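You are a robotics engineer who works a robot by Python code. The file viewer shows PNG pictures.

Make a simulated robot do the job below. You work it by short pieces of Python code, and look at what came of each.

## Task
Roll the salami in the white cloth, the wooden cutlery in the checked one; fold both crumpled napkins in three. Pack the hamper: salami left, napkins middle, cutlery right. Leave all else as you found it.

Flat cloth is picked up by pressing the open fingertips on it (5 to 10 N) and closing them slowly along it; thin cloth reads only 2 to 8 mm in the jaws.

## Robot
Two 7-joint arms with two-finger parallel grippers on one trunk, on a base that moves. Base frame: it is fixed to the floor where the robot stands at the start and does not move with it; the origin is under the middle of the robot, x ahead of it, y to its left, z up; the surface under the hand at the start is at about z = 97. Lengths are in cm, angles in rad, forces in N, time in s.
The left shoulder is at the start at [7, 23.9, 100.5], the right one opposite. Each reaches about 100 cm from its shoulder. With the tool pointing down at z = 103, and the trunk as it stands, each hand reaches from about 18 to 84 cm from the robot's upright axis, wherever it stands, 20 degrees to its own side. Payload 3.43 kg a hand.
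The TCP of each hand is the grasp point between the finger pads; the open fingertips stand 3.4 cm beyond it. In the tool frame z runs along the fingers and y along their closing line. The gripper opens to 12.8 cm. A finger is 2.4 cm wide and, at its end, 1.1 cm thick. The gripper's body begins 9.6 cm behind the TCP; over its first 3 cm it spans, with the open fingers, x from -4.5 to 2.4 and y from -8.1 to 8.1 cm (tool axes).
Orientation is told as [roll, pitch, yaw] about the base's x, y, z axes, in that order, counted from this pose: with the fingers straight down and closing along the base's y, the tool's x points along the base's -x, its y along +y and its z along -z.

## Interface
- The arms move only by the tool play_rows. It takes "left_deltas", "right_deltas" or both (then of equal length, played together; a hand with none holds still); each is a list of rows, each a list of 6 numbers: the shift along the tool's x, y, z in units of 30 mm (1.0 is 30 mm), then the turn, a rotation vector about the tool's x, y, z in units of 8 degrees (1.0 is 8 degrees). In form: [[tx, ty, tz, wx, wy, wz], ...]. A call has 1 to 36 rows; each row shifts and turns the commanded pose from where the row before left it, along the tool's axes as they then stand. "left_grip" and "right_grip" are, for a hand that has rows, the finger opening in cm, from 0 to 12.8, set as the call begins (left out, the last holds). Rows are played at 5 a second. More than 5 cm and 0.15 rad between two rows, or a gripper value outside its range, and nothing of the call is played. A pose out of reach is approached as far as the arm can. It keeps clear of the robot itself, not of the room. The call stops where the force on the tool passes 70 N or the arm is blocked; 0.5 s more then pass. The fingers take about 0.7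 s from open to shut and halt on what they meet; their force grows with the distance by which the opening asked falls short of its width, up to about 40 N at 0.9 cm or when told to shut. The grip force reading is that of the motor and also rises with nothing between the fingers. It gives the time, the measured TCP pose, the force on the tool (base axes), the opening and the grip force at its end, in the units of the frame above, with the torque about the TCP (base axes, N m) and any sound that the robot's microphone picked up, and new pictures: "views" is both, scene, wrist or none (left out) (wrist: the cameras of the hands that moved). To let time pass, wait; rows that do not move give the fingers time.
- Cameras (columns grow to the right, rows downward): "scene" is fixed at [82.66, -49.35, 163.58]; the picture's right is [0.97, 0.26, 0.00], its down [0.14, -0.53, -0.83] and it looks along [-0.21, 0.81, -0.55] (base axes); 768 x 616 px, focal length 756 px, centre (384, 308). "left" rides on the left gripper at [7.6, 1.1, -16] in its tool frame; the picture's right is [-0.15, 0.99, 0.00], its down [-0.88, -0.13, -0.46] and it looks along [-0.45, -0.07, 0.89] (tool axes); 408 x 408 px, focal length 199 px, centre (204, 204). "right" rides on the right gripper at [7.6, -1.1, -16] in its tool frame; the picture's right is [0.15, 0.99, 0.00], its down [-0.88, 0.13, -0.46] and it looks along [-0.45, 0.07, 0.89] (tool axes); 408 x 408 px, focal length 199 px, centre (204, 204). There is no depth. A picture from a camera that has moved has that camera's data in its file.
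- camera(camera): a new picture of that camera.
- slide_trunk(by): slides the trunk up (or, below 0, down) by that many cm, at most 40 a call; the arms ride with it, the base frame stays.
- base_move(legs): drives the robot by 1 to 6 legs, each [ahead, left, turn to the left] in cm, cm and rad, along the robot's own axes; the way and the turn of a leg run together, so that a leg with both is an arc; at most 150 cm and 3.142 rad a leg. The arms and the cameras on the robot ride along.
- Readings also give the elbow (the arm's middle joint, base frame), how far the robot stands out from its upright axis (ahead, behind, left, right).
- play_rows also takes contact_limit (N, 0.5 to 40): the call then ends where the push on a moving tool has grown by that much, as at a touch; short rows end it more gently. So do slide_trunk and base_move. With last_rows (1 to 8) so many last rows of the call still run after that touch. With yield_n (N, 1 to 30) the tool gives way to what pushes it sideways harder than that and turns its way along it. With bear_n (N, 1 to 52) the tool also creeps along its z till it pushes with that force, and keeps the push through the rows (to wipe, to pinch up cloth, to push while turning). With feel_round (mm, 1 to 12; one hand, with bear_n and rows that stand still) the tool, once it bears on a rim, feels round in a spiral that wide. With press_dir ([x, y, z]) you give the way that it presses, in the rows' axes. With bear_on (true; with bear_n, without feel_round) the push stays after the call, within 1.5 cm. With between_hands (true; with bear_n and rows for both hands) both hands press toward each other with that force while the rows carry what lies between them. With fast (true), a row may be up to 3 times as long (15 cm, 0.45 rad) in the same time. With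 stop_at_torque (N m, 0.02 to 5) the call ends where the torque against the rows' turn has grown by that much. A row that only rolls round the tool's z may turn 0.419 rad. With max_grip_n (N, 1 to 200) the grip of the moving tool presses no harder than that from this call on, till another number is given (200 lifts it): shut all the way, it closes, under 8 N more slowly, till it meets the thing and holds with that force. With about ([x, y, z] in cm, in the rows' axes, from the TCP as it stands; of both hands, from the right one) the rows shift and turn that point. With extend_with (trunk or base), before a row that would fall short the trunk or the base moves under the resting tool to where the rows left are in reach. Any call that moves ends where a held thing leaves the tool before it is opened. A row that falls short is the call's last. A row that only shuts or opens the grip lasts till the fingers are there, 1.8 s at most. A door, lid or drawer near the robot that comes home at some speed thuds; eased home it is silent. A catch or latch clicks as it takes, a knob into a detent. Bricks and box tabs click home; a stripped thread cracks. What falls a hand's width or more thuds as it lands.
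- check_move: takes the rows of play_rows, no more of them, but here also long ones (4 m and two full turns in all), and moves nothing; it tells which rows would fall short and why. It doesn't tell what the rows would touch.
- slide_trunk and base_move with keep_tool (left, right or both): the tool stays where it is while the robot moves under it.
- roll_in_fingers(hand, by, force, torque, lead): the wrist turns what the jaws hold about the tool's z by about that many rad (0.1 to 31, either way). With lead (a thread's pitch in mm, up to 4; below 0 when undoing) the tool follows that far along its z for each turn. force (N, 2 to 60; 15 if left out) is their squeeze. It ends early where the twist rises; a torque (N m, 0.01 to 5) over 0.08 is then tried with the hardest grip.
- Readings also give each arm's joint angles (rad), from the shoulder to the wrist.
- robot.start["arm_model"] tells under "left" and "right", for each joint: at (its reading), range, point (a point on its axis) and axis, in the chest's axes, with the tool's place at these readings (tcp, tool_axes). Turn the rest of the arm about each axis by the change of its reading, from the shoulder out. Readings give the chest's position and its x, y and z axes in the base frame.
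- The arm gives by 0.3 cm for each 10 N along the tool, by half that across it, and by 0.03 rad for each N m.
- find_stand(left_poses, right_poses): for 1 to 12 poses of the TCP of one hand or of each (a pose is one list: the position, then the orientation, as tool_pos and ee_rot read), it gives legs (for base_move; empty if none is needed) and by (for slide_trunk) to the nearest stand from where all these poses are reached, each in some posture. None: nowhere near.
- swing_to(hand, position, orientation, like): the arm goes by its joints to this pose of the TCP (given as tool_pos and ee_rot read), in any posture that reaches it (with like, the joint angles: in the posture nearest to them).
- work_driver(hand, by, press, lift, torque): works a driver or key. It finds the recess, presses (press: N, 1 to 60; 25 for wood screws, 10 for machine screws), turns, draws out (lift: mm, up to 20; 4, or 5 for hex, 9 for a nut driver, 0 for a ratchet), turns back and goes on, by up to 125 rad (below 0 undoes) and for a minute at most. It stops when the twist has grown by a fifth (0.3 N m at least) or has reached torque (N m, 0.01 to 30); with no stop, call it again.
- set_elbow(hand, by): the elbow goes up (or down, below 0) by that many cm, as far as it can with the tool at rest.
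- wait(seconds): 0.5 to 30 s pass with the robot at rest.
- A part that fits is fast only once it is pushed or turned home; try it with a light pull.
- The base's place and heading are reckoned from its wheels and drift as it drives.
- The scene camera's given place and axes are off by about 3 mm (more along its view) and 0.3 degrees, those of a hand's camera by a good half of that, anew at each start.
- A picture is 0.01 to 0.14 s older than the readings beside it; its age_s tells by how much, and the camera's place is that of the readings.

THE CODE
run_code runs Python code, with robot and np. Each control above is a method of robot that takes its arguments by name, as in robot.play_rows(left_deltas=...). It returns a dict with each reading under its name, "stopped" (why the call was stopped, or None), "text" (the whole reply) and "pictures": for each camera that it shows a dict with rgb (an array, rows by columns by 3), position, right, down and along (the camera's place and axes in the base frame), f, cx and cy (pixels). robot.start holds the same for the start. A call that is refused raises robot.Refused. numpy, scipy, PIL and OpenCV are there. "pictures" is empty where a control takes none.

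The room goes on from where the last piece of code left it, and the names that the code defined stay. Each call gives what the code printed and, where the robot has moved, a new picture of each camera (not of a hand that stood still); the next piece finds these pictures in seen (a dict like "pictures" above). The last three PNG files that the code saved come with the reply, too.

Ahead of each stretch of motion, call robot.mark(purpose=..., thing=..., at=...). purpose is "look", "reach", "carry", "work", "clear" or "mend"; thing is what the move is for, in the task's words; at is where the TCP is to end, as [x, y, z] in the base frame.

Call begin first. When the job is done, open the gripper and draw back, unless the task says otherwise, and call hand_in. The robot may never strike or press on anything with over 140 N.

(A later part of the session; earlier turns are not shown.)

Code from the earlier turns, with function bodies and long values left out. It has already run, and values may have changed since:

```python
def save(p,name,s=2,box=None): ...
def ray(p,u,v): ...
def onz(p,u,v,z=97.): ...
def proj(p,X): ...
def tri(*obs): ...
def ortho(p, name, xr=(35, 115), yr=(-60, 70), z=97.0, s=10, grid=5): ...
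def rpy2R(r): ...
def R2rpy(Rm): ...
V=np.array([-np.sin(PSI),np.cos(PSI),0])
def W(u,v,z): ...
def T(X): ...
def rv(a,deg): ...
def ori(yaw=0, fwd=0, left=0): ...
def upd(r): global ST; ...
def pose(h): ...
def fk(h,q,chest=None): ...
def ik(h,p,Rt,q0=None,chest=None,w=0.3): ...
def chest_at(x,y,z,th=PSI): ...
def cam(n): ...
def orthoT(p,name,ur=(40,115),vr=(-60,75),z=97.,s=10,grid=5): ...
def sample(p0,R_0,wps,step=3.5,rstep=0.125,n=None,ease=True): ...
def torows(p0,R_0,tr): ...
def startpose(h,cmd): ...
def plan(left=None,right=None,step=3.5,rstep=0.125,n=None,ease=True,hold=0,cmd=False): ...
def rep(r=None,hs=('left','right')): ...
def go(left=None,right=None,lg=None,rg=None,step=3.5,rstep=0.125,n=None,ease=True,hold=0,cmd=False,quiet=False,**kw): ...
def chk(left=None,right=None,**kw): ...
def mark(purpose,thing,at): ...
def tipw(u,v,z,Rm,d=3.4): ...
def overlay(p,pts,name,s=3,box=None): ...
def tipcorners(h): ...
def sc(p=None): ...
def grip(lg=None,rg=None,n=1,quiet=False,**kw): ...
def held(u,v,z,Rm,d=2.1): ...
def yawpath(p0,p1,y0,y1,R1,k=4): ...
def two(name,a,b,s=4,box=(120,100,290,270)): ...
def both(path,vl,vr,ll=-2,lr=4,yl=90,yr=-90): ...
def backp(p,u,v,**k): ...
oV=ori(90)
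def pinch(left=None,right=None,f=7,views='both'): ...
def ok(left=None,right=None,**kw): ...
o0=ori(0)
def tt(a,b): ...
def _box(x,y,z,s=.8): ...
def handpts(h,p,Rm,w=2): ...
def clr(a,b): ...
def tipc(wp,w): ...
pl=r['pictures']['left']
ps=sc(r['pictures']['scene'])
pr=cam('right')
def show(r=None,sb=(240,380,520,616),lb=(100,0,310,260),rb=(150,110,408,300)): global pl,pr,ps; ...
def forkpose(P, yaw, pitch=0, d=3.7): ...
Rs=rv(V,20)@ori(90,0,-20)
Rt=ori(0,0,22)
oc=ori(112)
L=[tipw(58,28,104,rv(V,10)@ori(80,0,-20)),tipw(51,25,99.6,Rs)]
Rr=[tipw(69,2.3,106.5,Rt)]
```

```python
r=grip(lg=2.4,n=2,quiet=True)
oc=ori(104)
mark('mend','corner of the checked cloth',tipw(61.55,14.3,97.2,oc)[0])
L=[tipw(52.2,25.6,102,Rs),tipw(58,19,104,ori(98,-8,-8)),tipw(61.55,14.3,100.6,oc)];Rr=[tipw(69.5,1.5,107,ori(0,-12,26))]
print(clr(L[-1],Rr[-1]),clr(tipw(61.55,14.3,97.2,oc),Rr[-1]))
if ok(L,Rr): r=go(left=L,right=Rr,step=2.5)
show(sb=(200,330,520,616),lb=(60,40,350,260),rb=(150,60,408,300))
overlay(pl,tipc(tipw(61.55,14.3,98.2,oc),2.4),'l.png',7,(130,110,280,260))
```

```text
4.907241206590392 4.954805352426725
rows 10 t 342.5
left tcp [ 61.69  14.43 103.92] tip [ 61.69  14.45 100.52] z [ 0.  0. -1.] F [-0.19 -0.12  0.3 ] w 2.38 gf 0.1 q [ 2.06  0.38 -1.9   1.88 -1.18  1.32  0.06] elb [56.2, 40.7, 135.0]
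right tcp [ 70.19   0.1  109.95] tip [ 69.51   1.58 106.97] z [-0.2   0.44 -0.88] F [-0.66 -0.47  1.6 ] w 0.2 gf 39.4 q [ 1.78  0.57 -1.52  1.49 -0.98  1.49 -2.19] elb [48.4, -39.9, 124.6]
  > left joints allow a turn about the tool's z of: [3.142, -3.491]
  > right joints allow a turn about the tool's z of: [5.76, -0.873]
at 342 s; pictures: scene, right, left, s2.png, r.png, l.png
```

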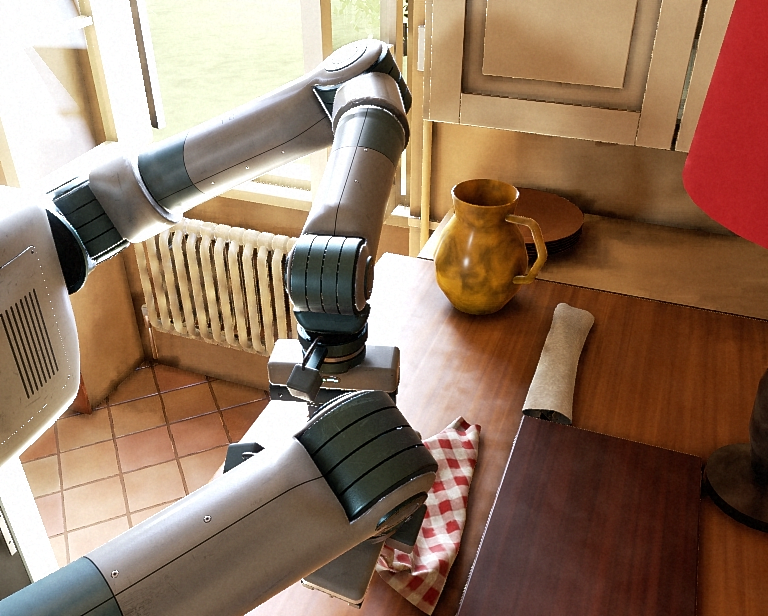

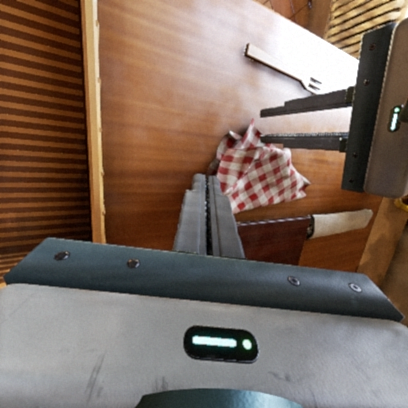

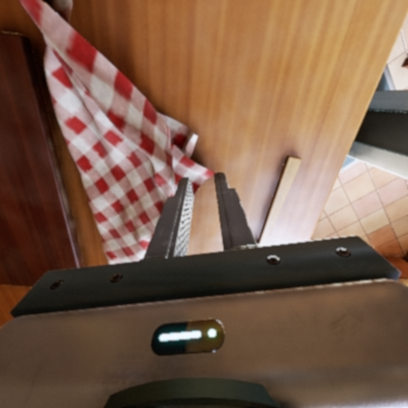

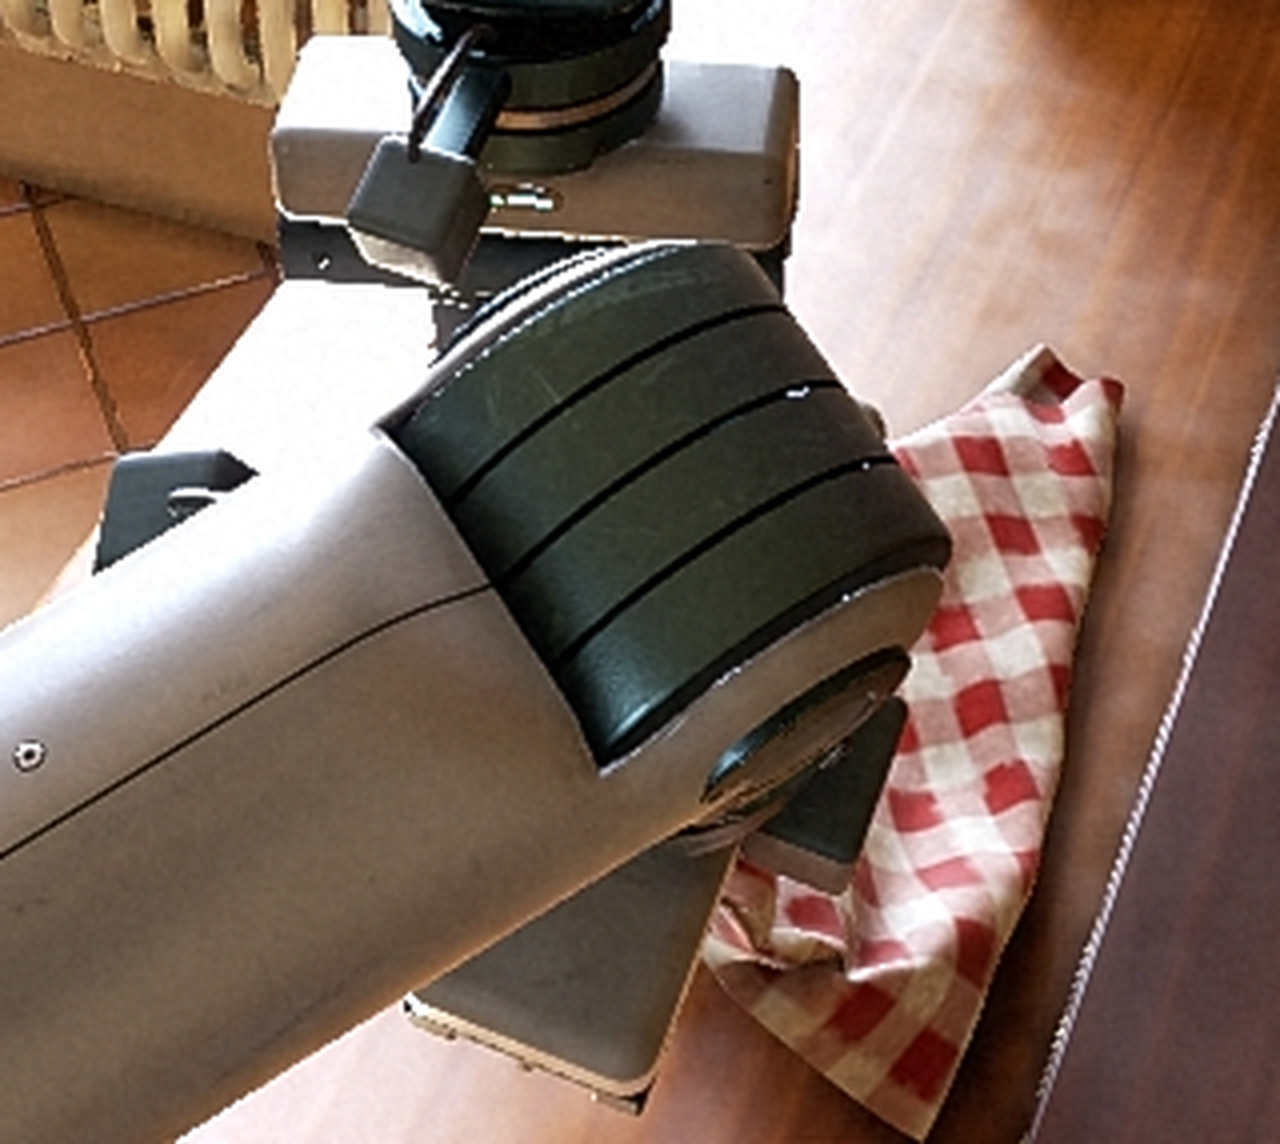

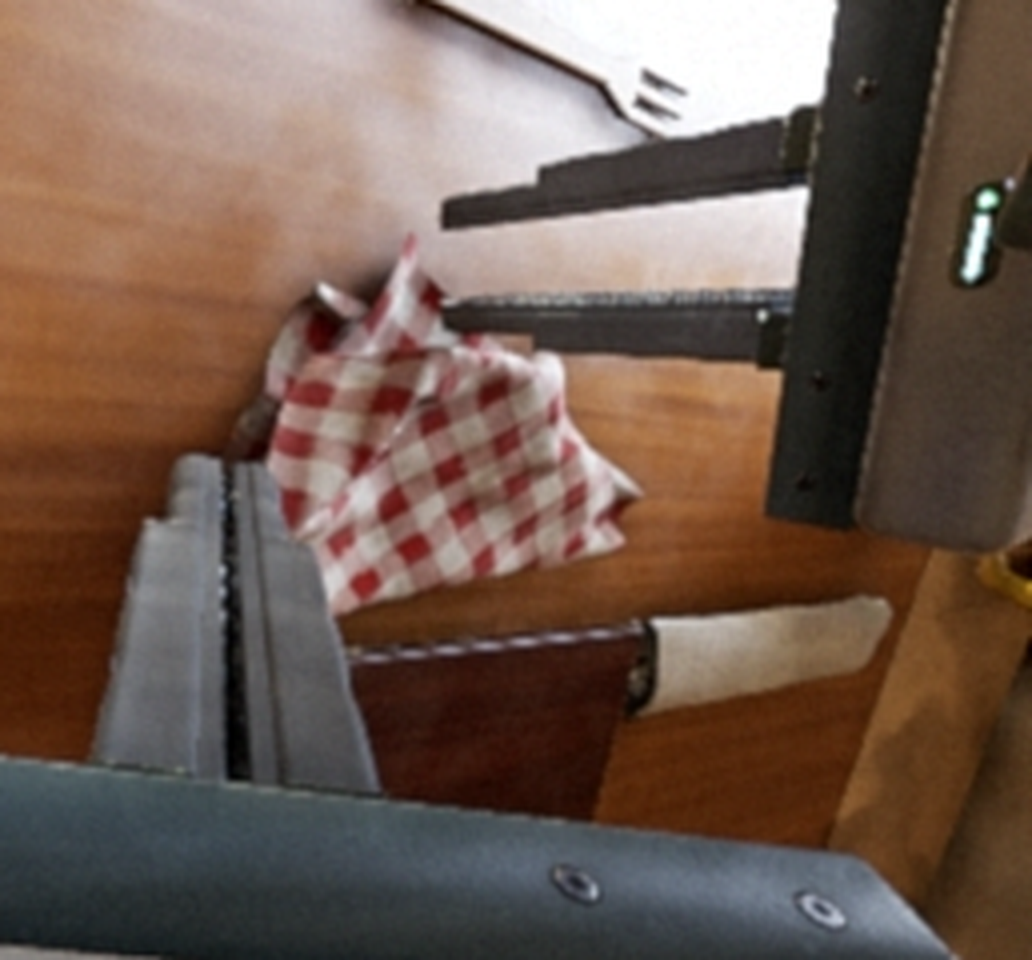

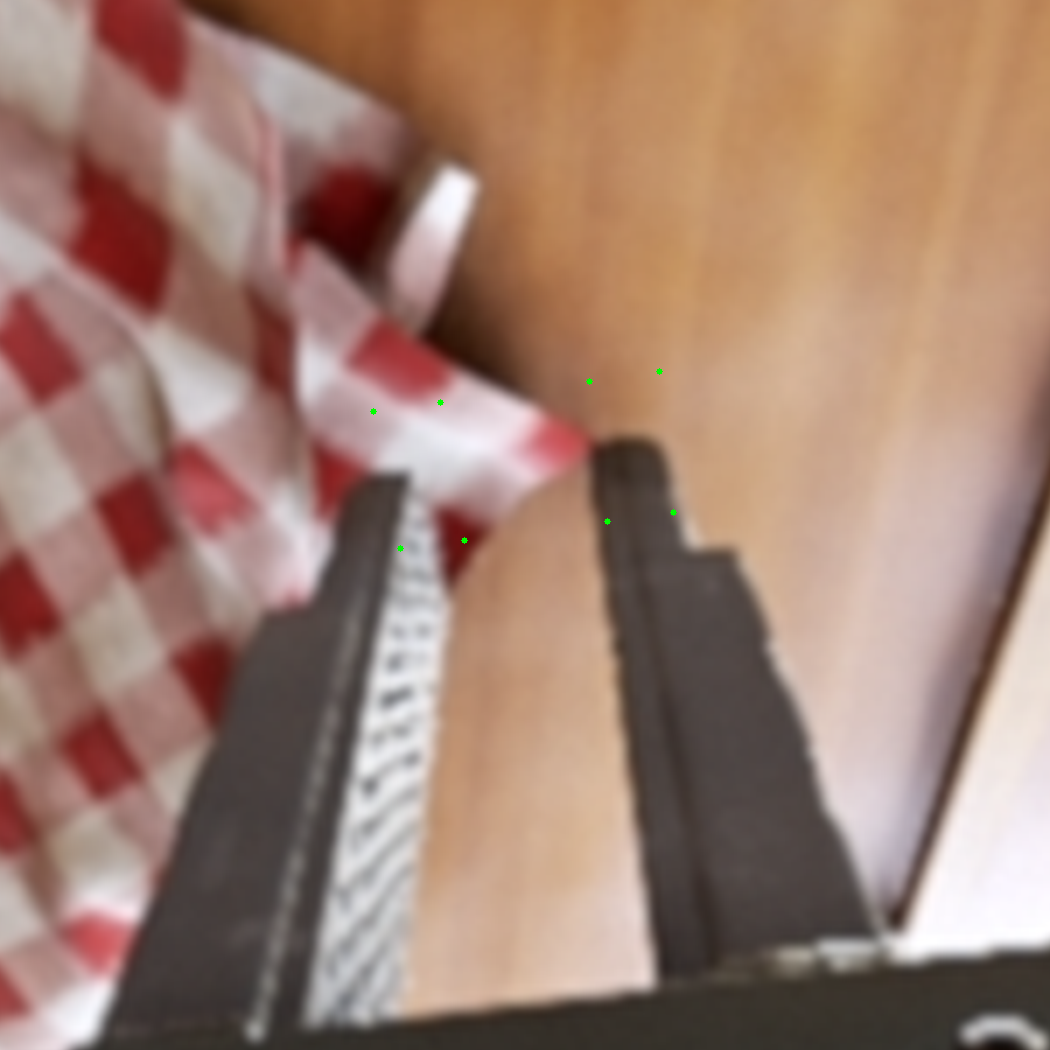

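```python
r=go(left=[tipw(61.6,14.3,97.45,oc)],step=1,contact_limit=6)
r=upd(robot.play_rows(left_deltas=[[0.]*6]*4,bear_n=7));rep(None,['left'])
r=grip(lg=0,n=6,max_grip_n=25,bear_n=7,views='both')
pl=cam('left');pr=cam('right');save(pl,'l.png',6,(130,110,280,260));save(pr,'r.png',8,(200,80,330,200))
```

```text
rows 5 t 344.4
left tcp [ 61.59  14.27 100.91] tip [61.61 14.26 97.51] z [ 0. -0. -1.] F [ 0.33 -1.27  0.6 ] w 2.38 gf 0.0 q [ 2.03  0.37 -1.94  1.91 -1.22  1.26  0.08] elb [56.8, 40.5, 133.7]
  > left joints allow a turn about the tool's z of: [3.142, -3.316]
left tcp [ 61.54  14.31 100.53] tip [61.58 14.29 97.13] z [ 0.01 -0.   -1.  ] F [-0.45  0.46  9.4 ] w 2.38 gf 0.2 q [ 2.02  0.37 -1.94  1.92 -1.24  1.25  0.09] elb [56.9, 40.5, 133.5]
left tcp [ 61.62  14.26 100.54] tip [61.65 14.25 97.14] z [ 0.01 -0.   -1.  ] F [0.49 0.15 6.5 ] w 0.17 gf 24.6 q [ 2.02  0.37 -1.94  1.91 -1.23  1.26  0.09] elb [57.0, 40.4, 133.5]
  > left_mean force: [0.94, 0.47, 7.03]
  > right_mean force: [-0.52, 0.01, 1.43]
  > left joints allow a turn about the tool's z of: [3.142, -3.316]
at 348 s; pictures: scene, left, l.png, r.png
```

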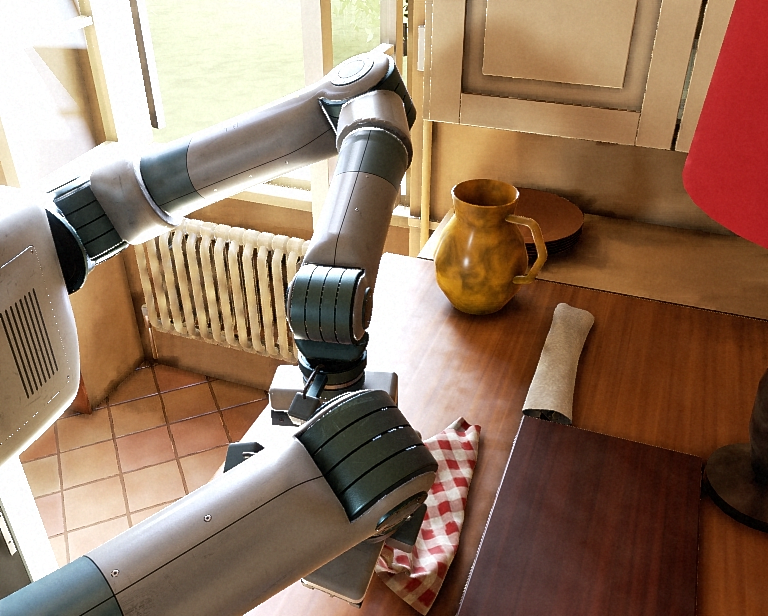

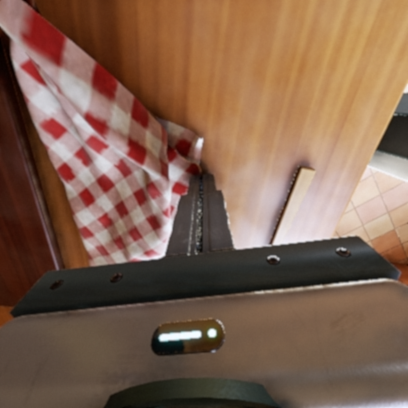

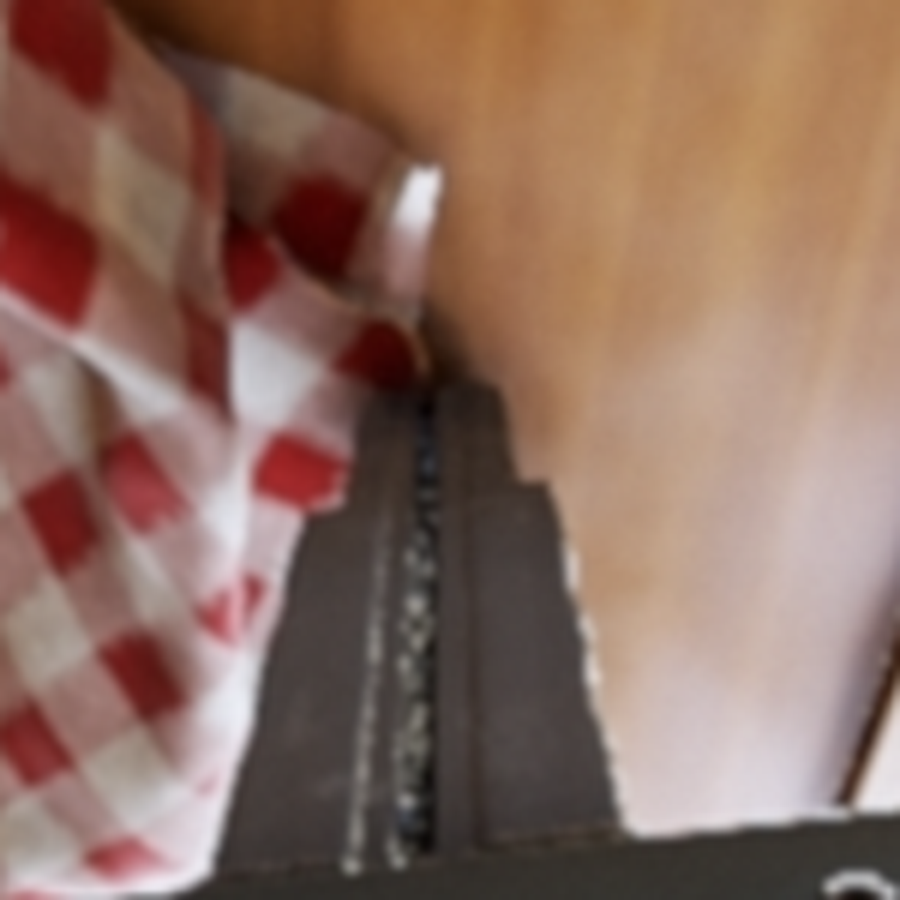

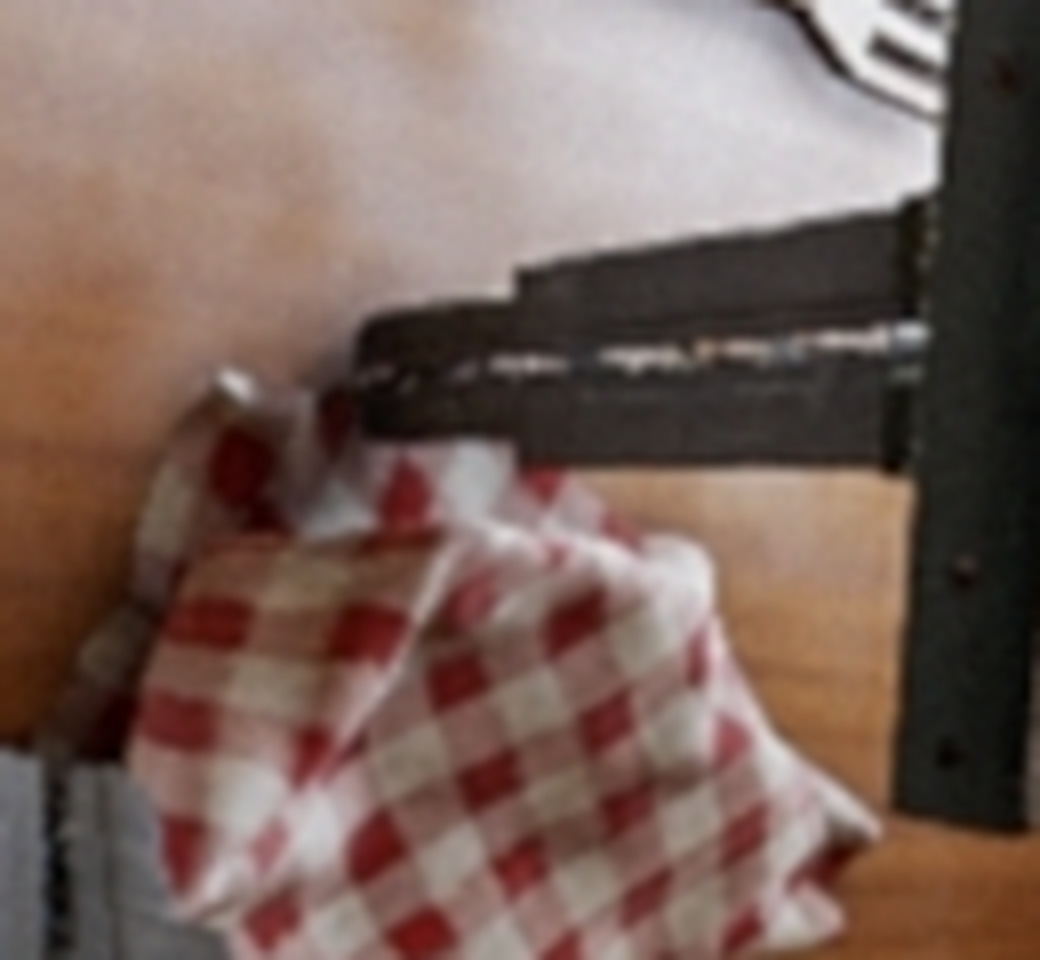

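```python
mark('mend','checked cloth, to open it',W(66,27,120))
L=[tipw(60.5,17,101,oc),tipw(62,24,109,ori(97)),tipw(66,27.5,117,oV)]
Rr=[tipw(69,2.5,108,ori(0,-10,20)),tipw(67.5,4,112,ori(0,-4,8)),tipw(66,5.5,117,o0)]
if ok(L,Rr): r=go(left=L,right=Rr,step=2)
show(sb=(240,280,560,616),lb=(60,0,350,260),rb=(150,60,408,300))
```

```text
rows 15 t 351.1
left tcp [ 66.16  27.54 120.08] tip [ 66.13  27.55 116.68] z [-0.01  0.   -1.  ] F [-0.02 -2.82 -0.3 ] w 0.17 gf 25.4 q [ 2.22  0.58 -1.8   1.62 -1.03  1.68 -0.56] elb [50.9, 49.3, 138.6]
right tcp [ 66.01   5.65 120.37] tip [ 66.01   5.64 116.97] z [ 0. -0. -1.] F [-0.67  2.65 -0.1 ] w 0.2 gf 40.4 q [ 2.1   0.31 -1.61  1.5  -1.08  1.72 -1.93] elb [48.7, -29.5, 137.6]
  > left joints allow a turn about the tool's z of: [2.443, -3.84]
  > right joints allow a turn about the tool's z of: [5.411, -1.047]
at 351 s; pictures: scene, right, left, l.png, s2.png, r.png
```

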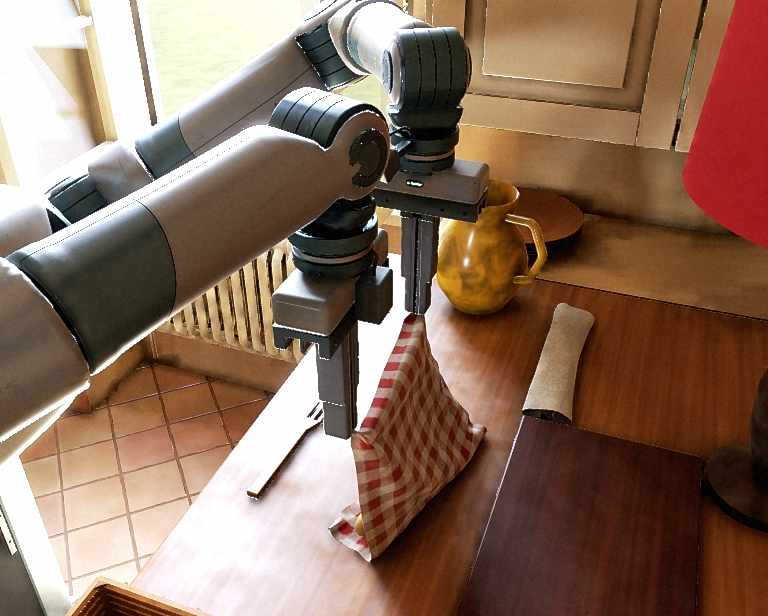

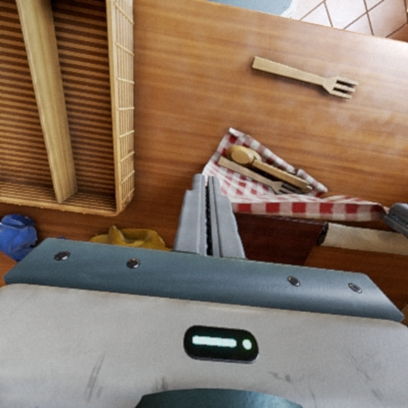

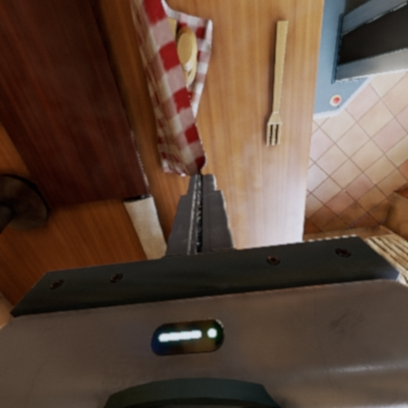

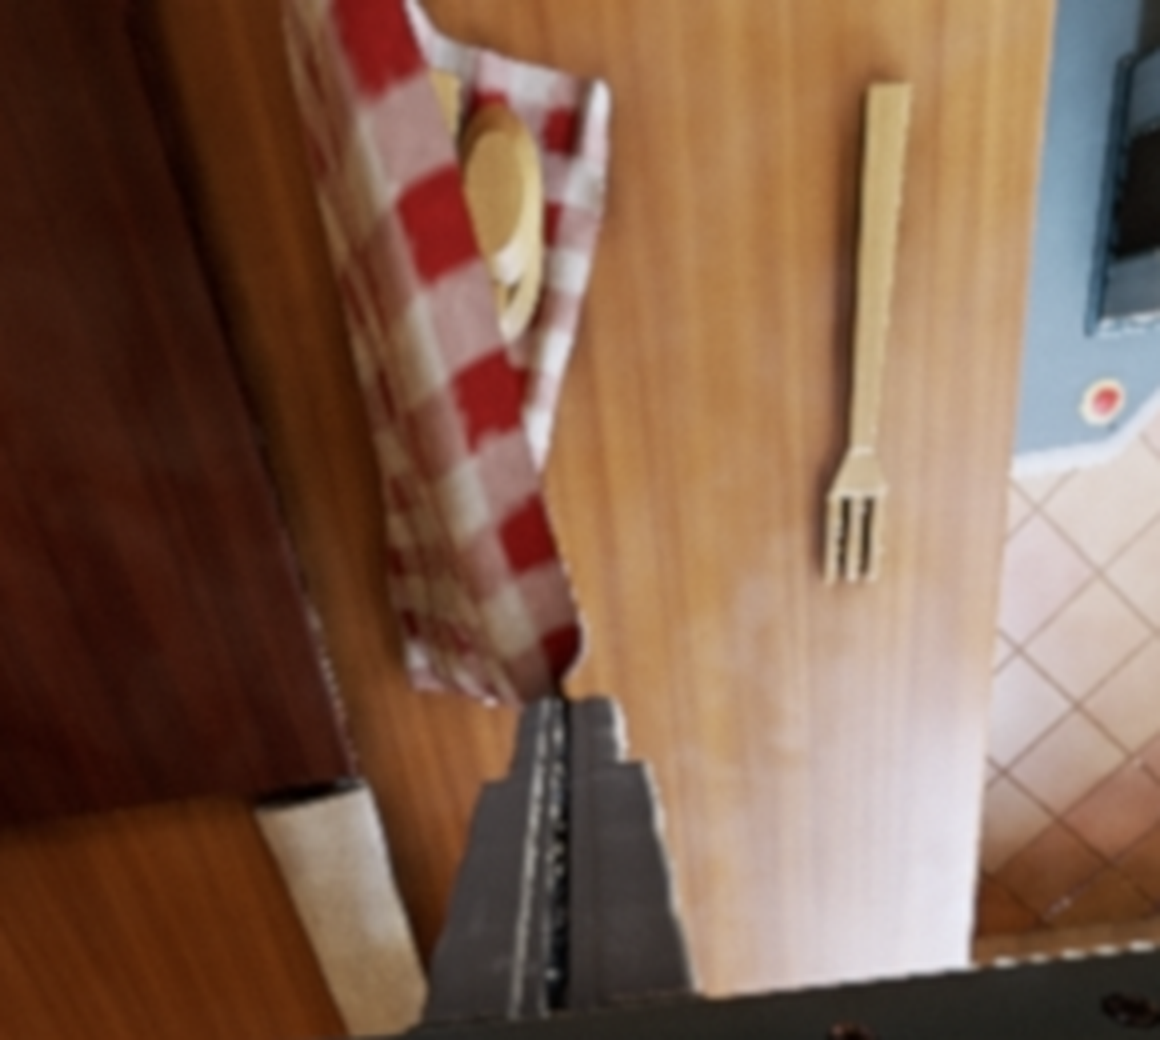

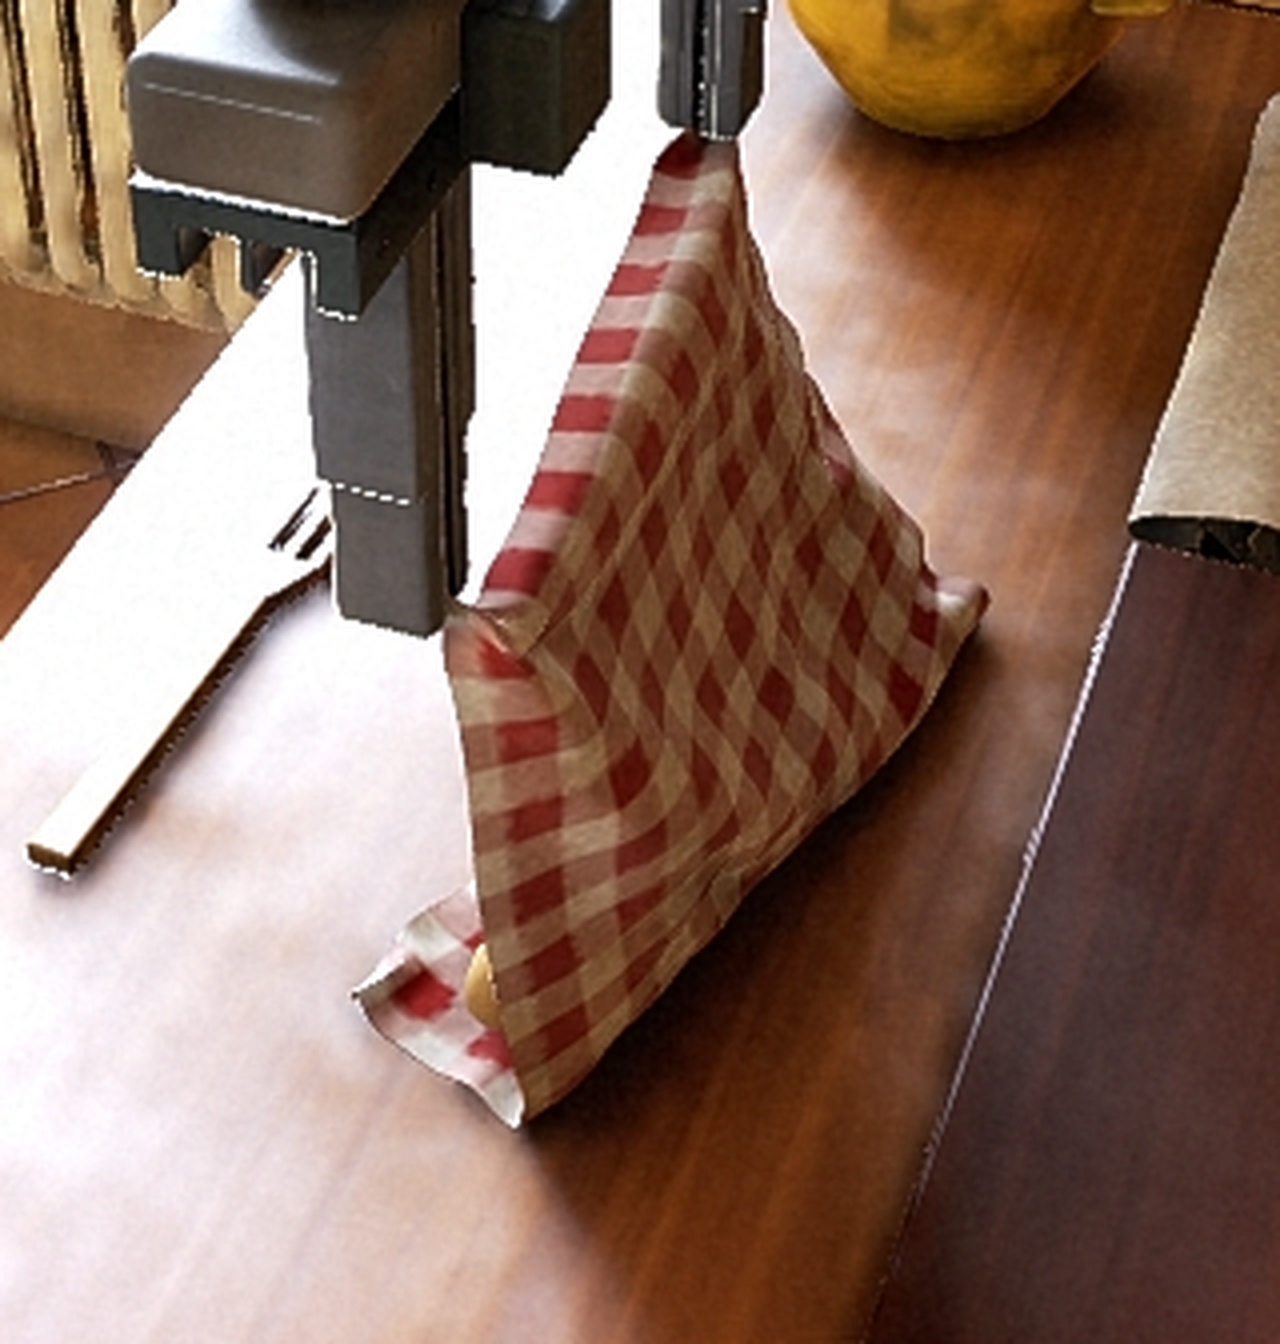

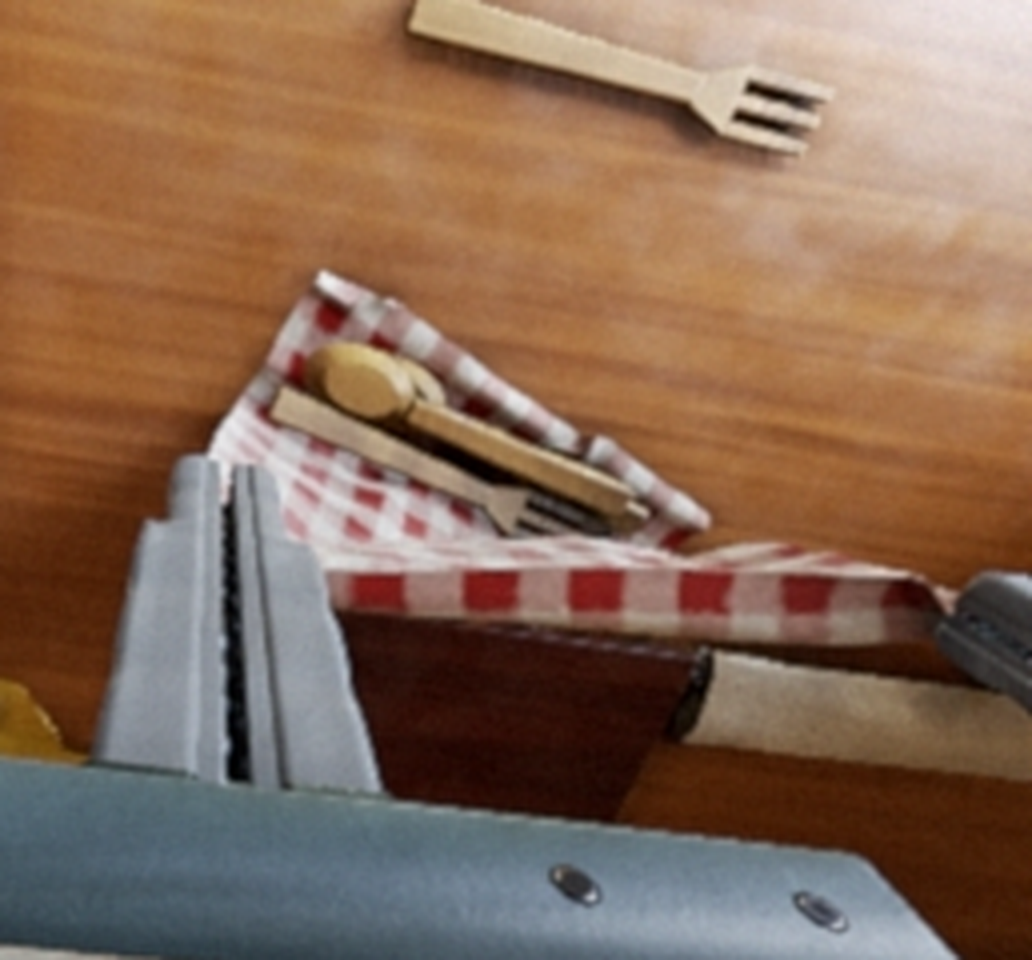

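```python
save(pr,'r.png',11,(200,115,340,205))
orthoT(pr,'o.png',(46,76),(0,36),97.6,30,2)
save(pl,'l.png',10,(150,0,240,130))
```

```text
at 351 s; pictures: r.png, o.png, l.png
```

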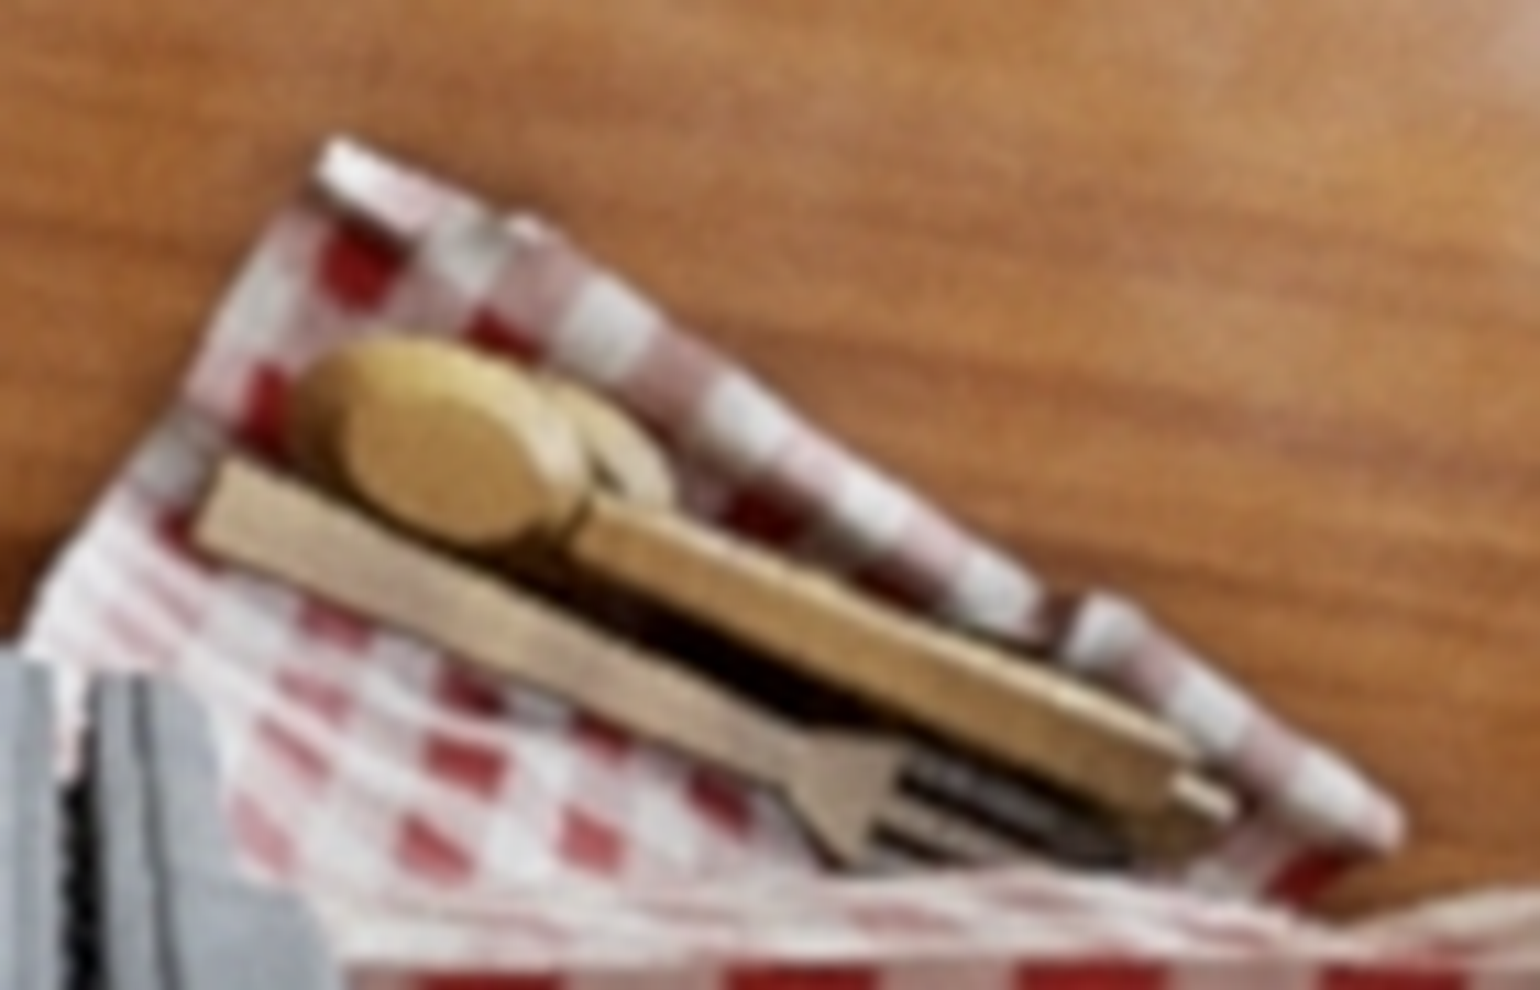

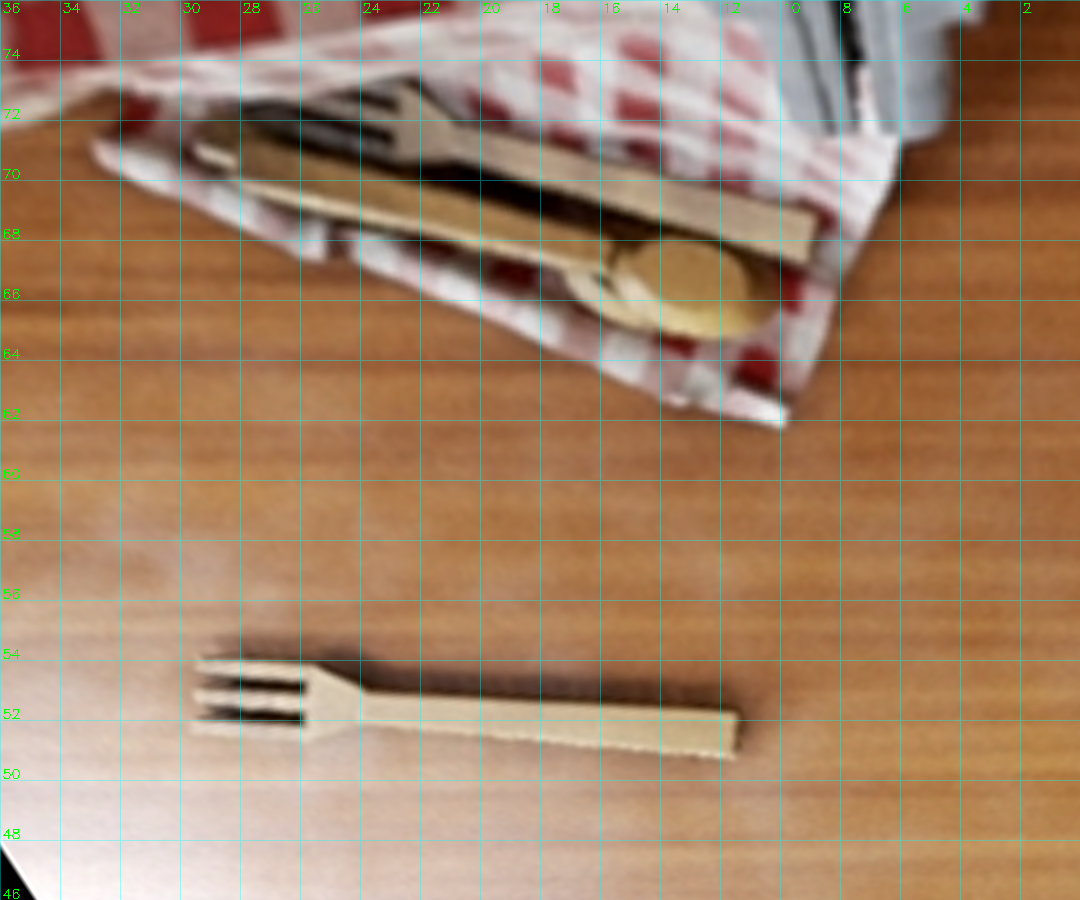

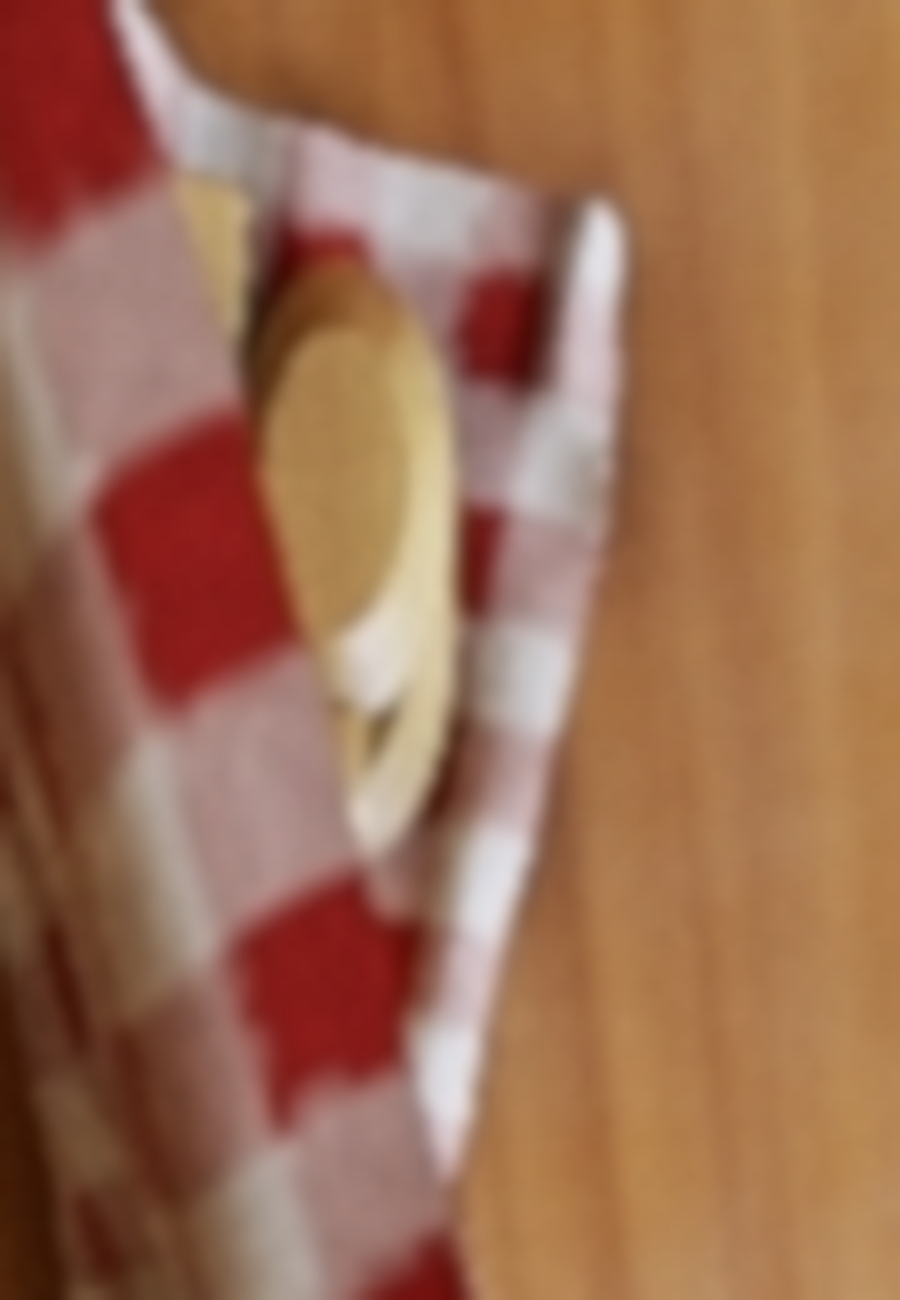

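```python
mark('mend','checked cloth, to lay it flat again',W(70,22,133))
L=[tipw(66.5,24,120,oV),tipw(68,22,124,oV),tipw(71,22,130,oV)]
Rr=[tipw(66.5,2.2,119.5,o0),tipw(68,0.2,123.7,o0),tipw(71,0.2,130,o0)]
if ok(L,Rr): r=go(left=L,right=Rr,step=1.1)
show(sb=(240,200,560,616),lb=(60,0,350,260),rb=(150,60,408,300))
```

```text
rows 17 t 355.3
left tcp [ 71.    21.97 133.39] tip [ 71.01  21.96 129.99] z [ 0. -0. -1.] F [ 0.29 -2.89  0.  ] w 0.17 gf 24.6 q [ 2.32  0.29 -1.83  1.07 -0.93  1.89 -0.78] elb [50.4, 37.6, 144.7]
right tcp [ 71.01   0.13 133.44] tip [ 71.     0.14 130.04] z [-0.  0. -1.] F [-0.5   1.96  0.2 ] w 0.2 gf 39.8 q [ 2.31  0.22 -1.8   1.02 -0.93  1.9  -2.32] elb [44.9, -25.6, 144.6]
  > left joints allow a turn about the tool's z of: [2.269, -4.014]
  > right joints allow a turn about the tool's z of: [5.585, -0.698]
at 356 s; pictures: scene, right, left, l.png, s2.png, r.png
```

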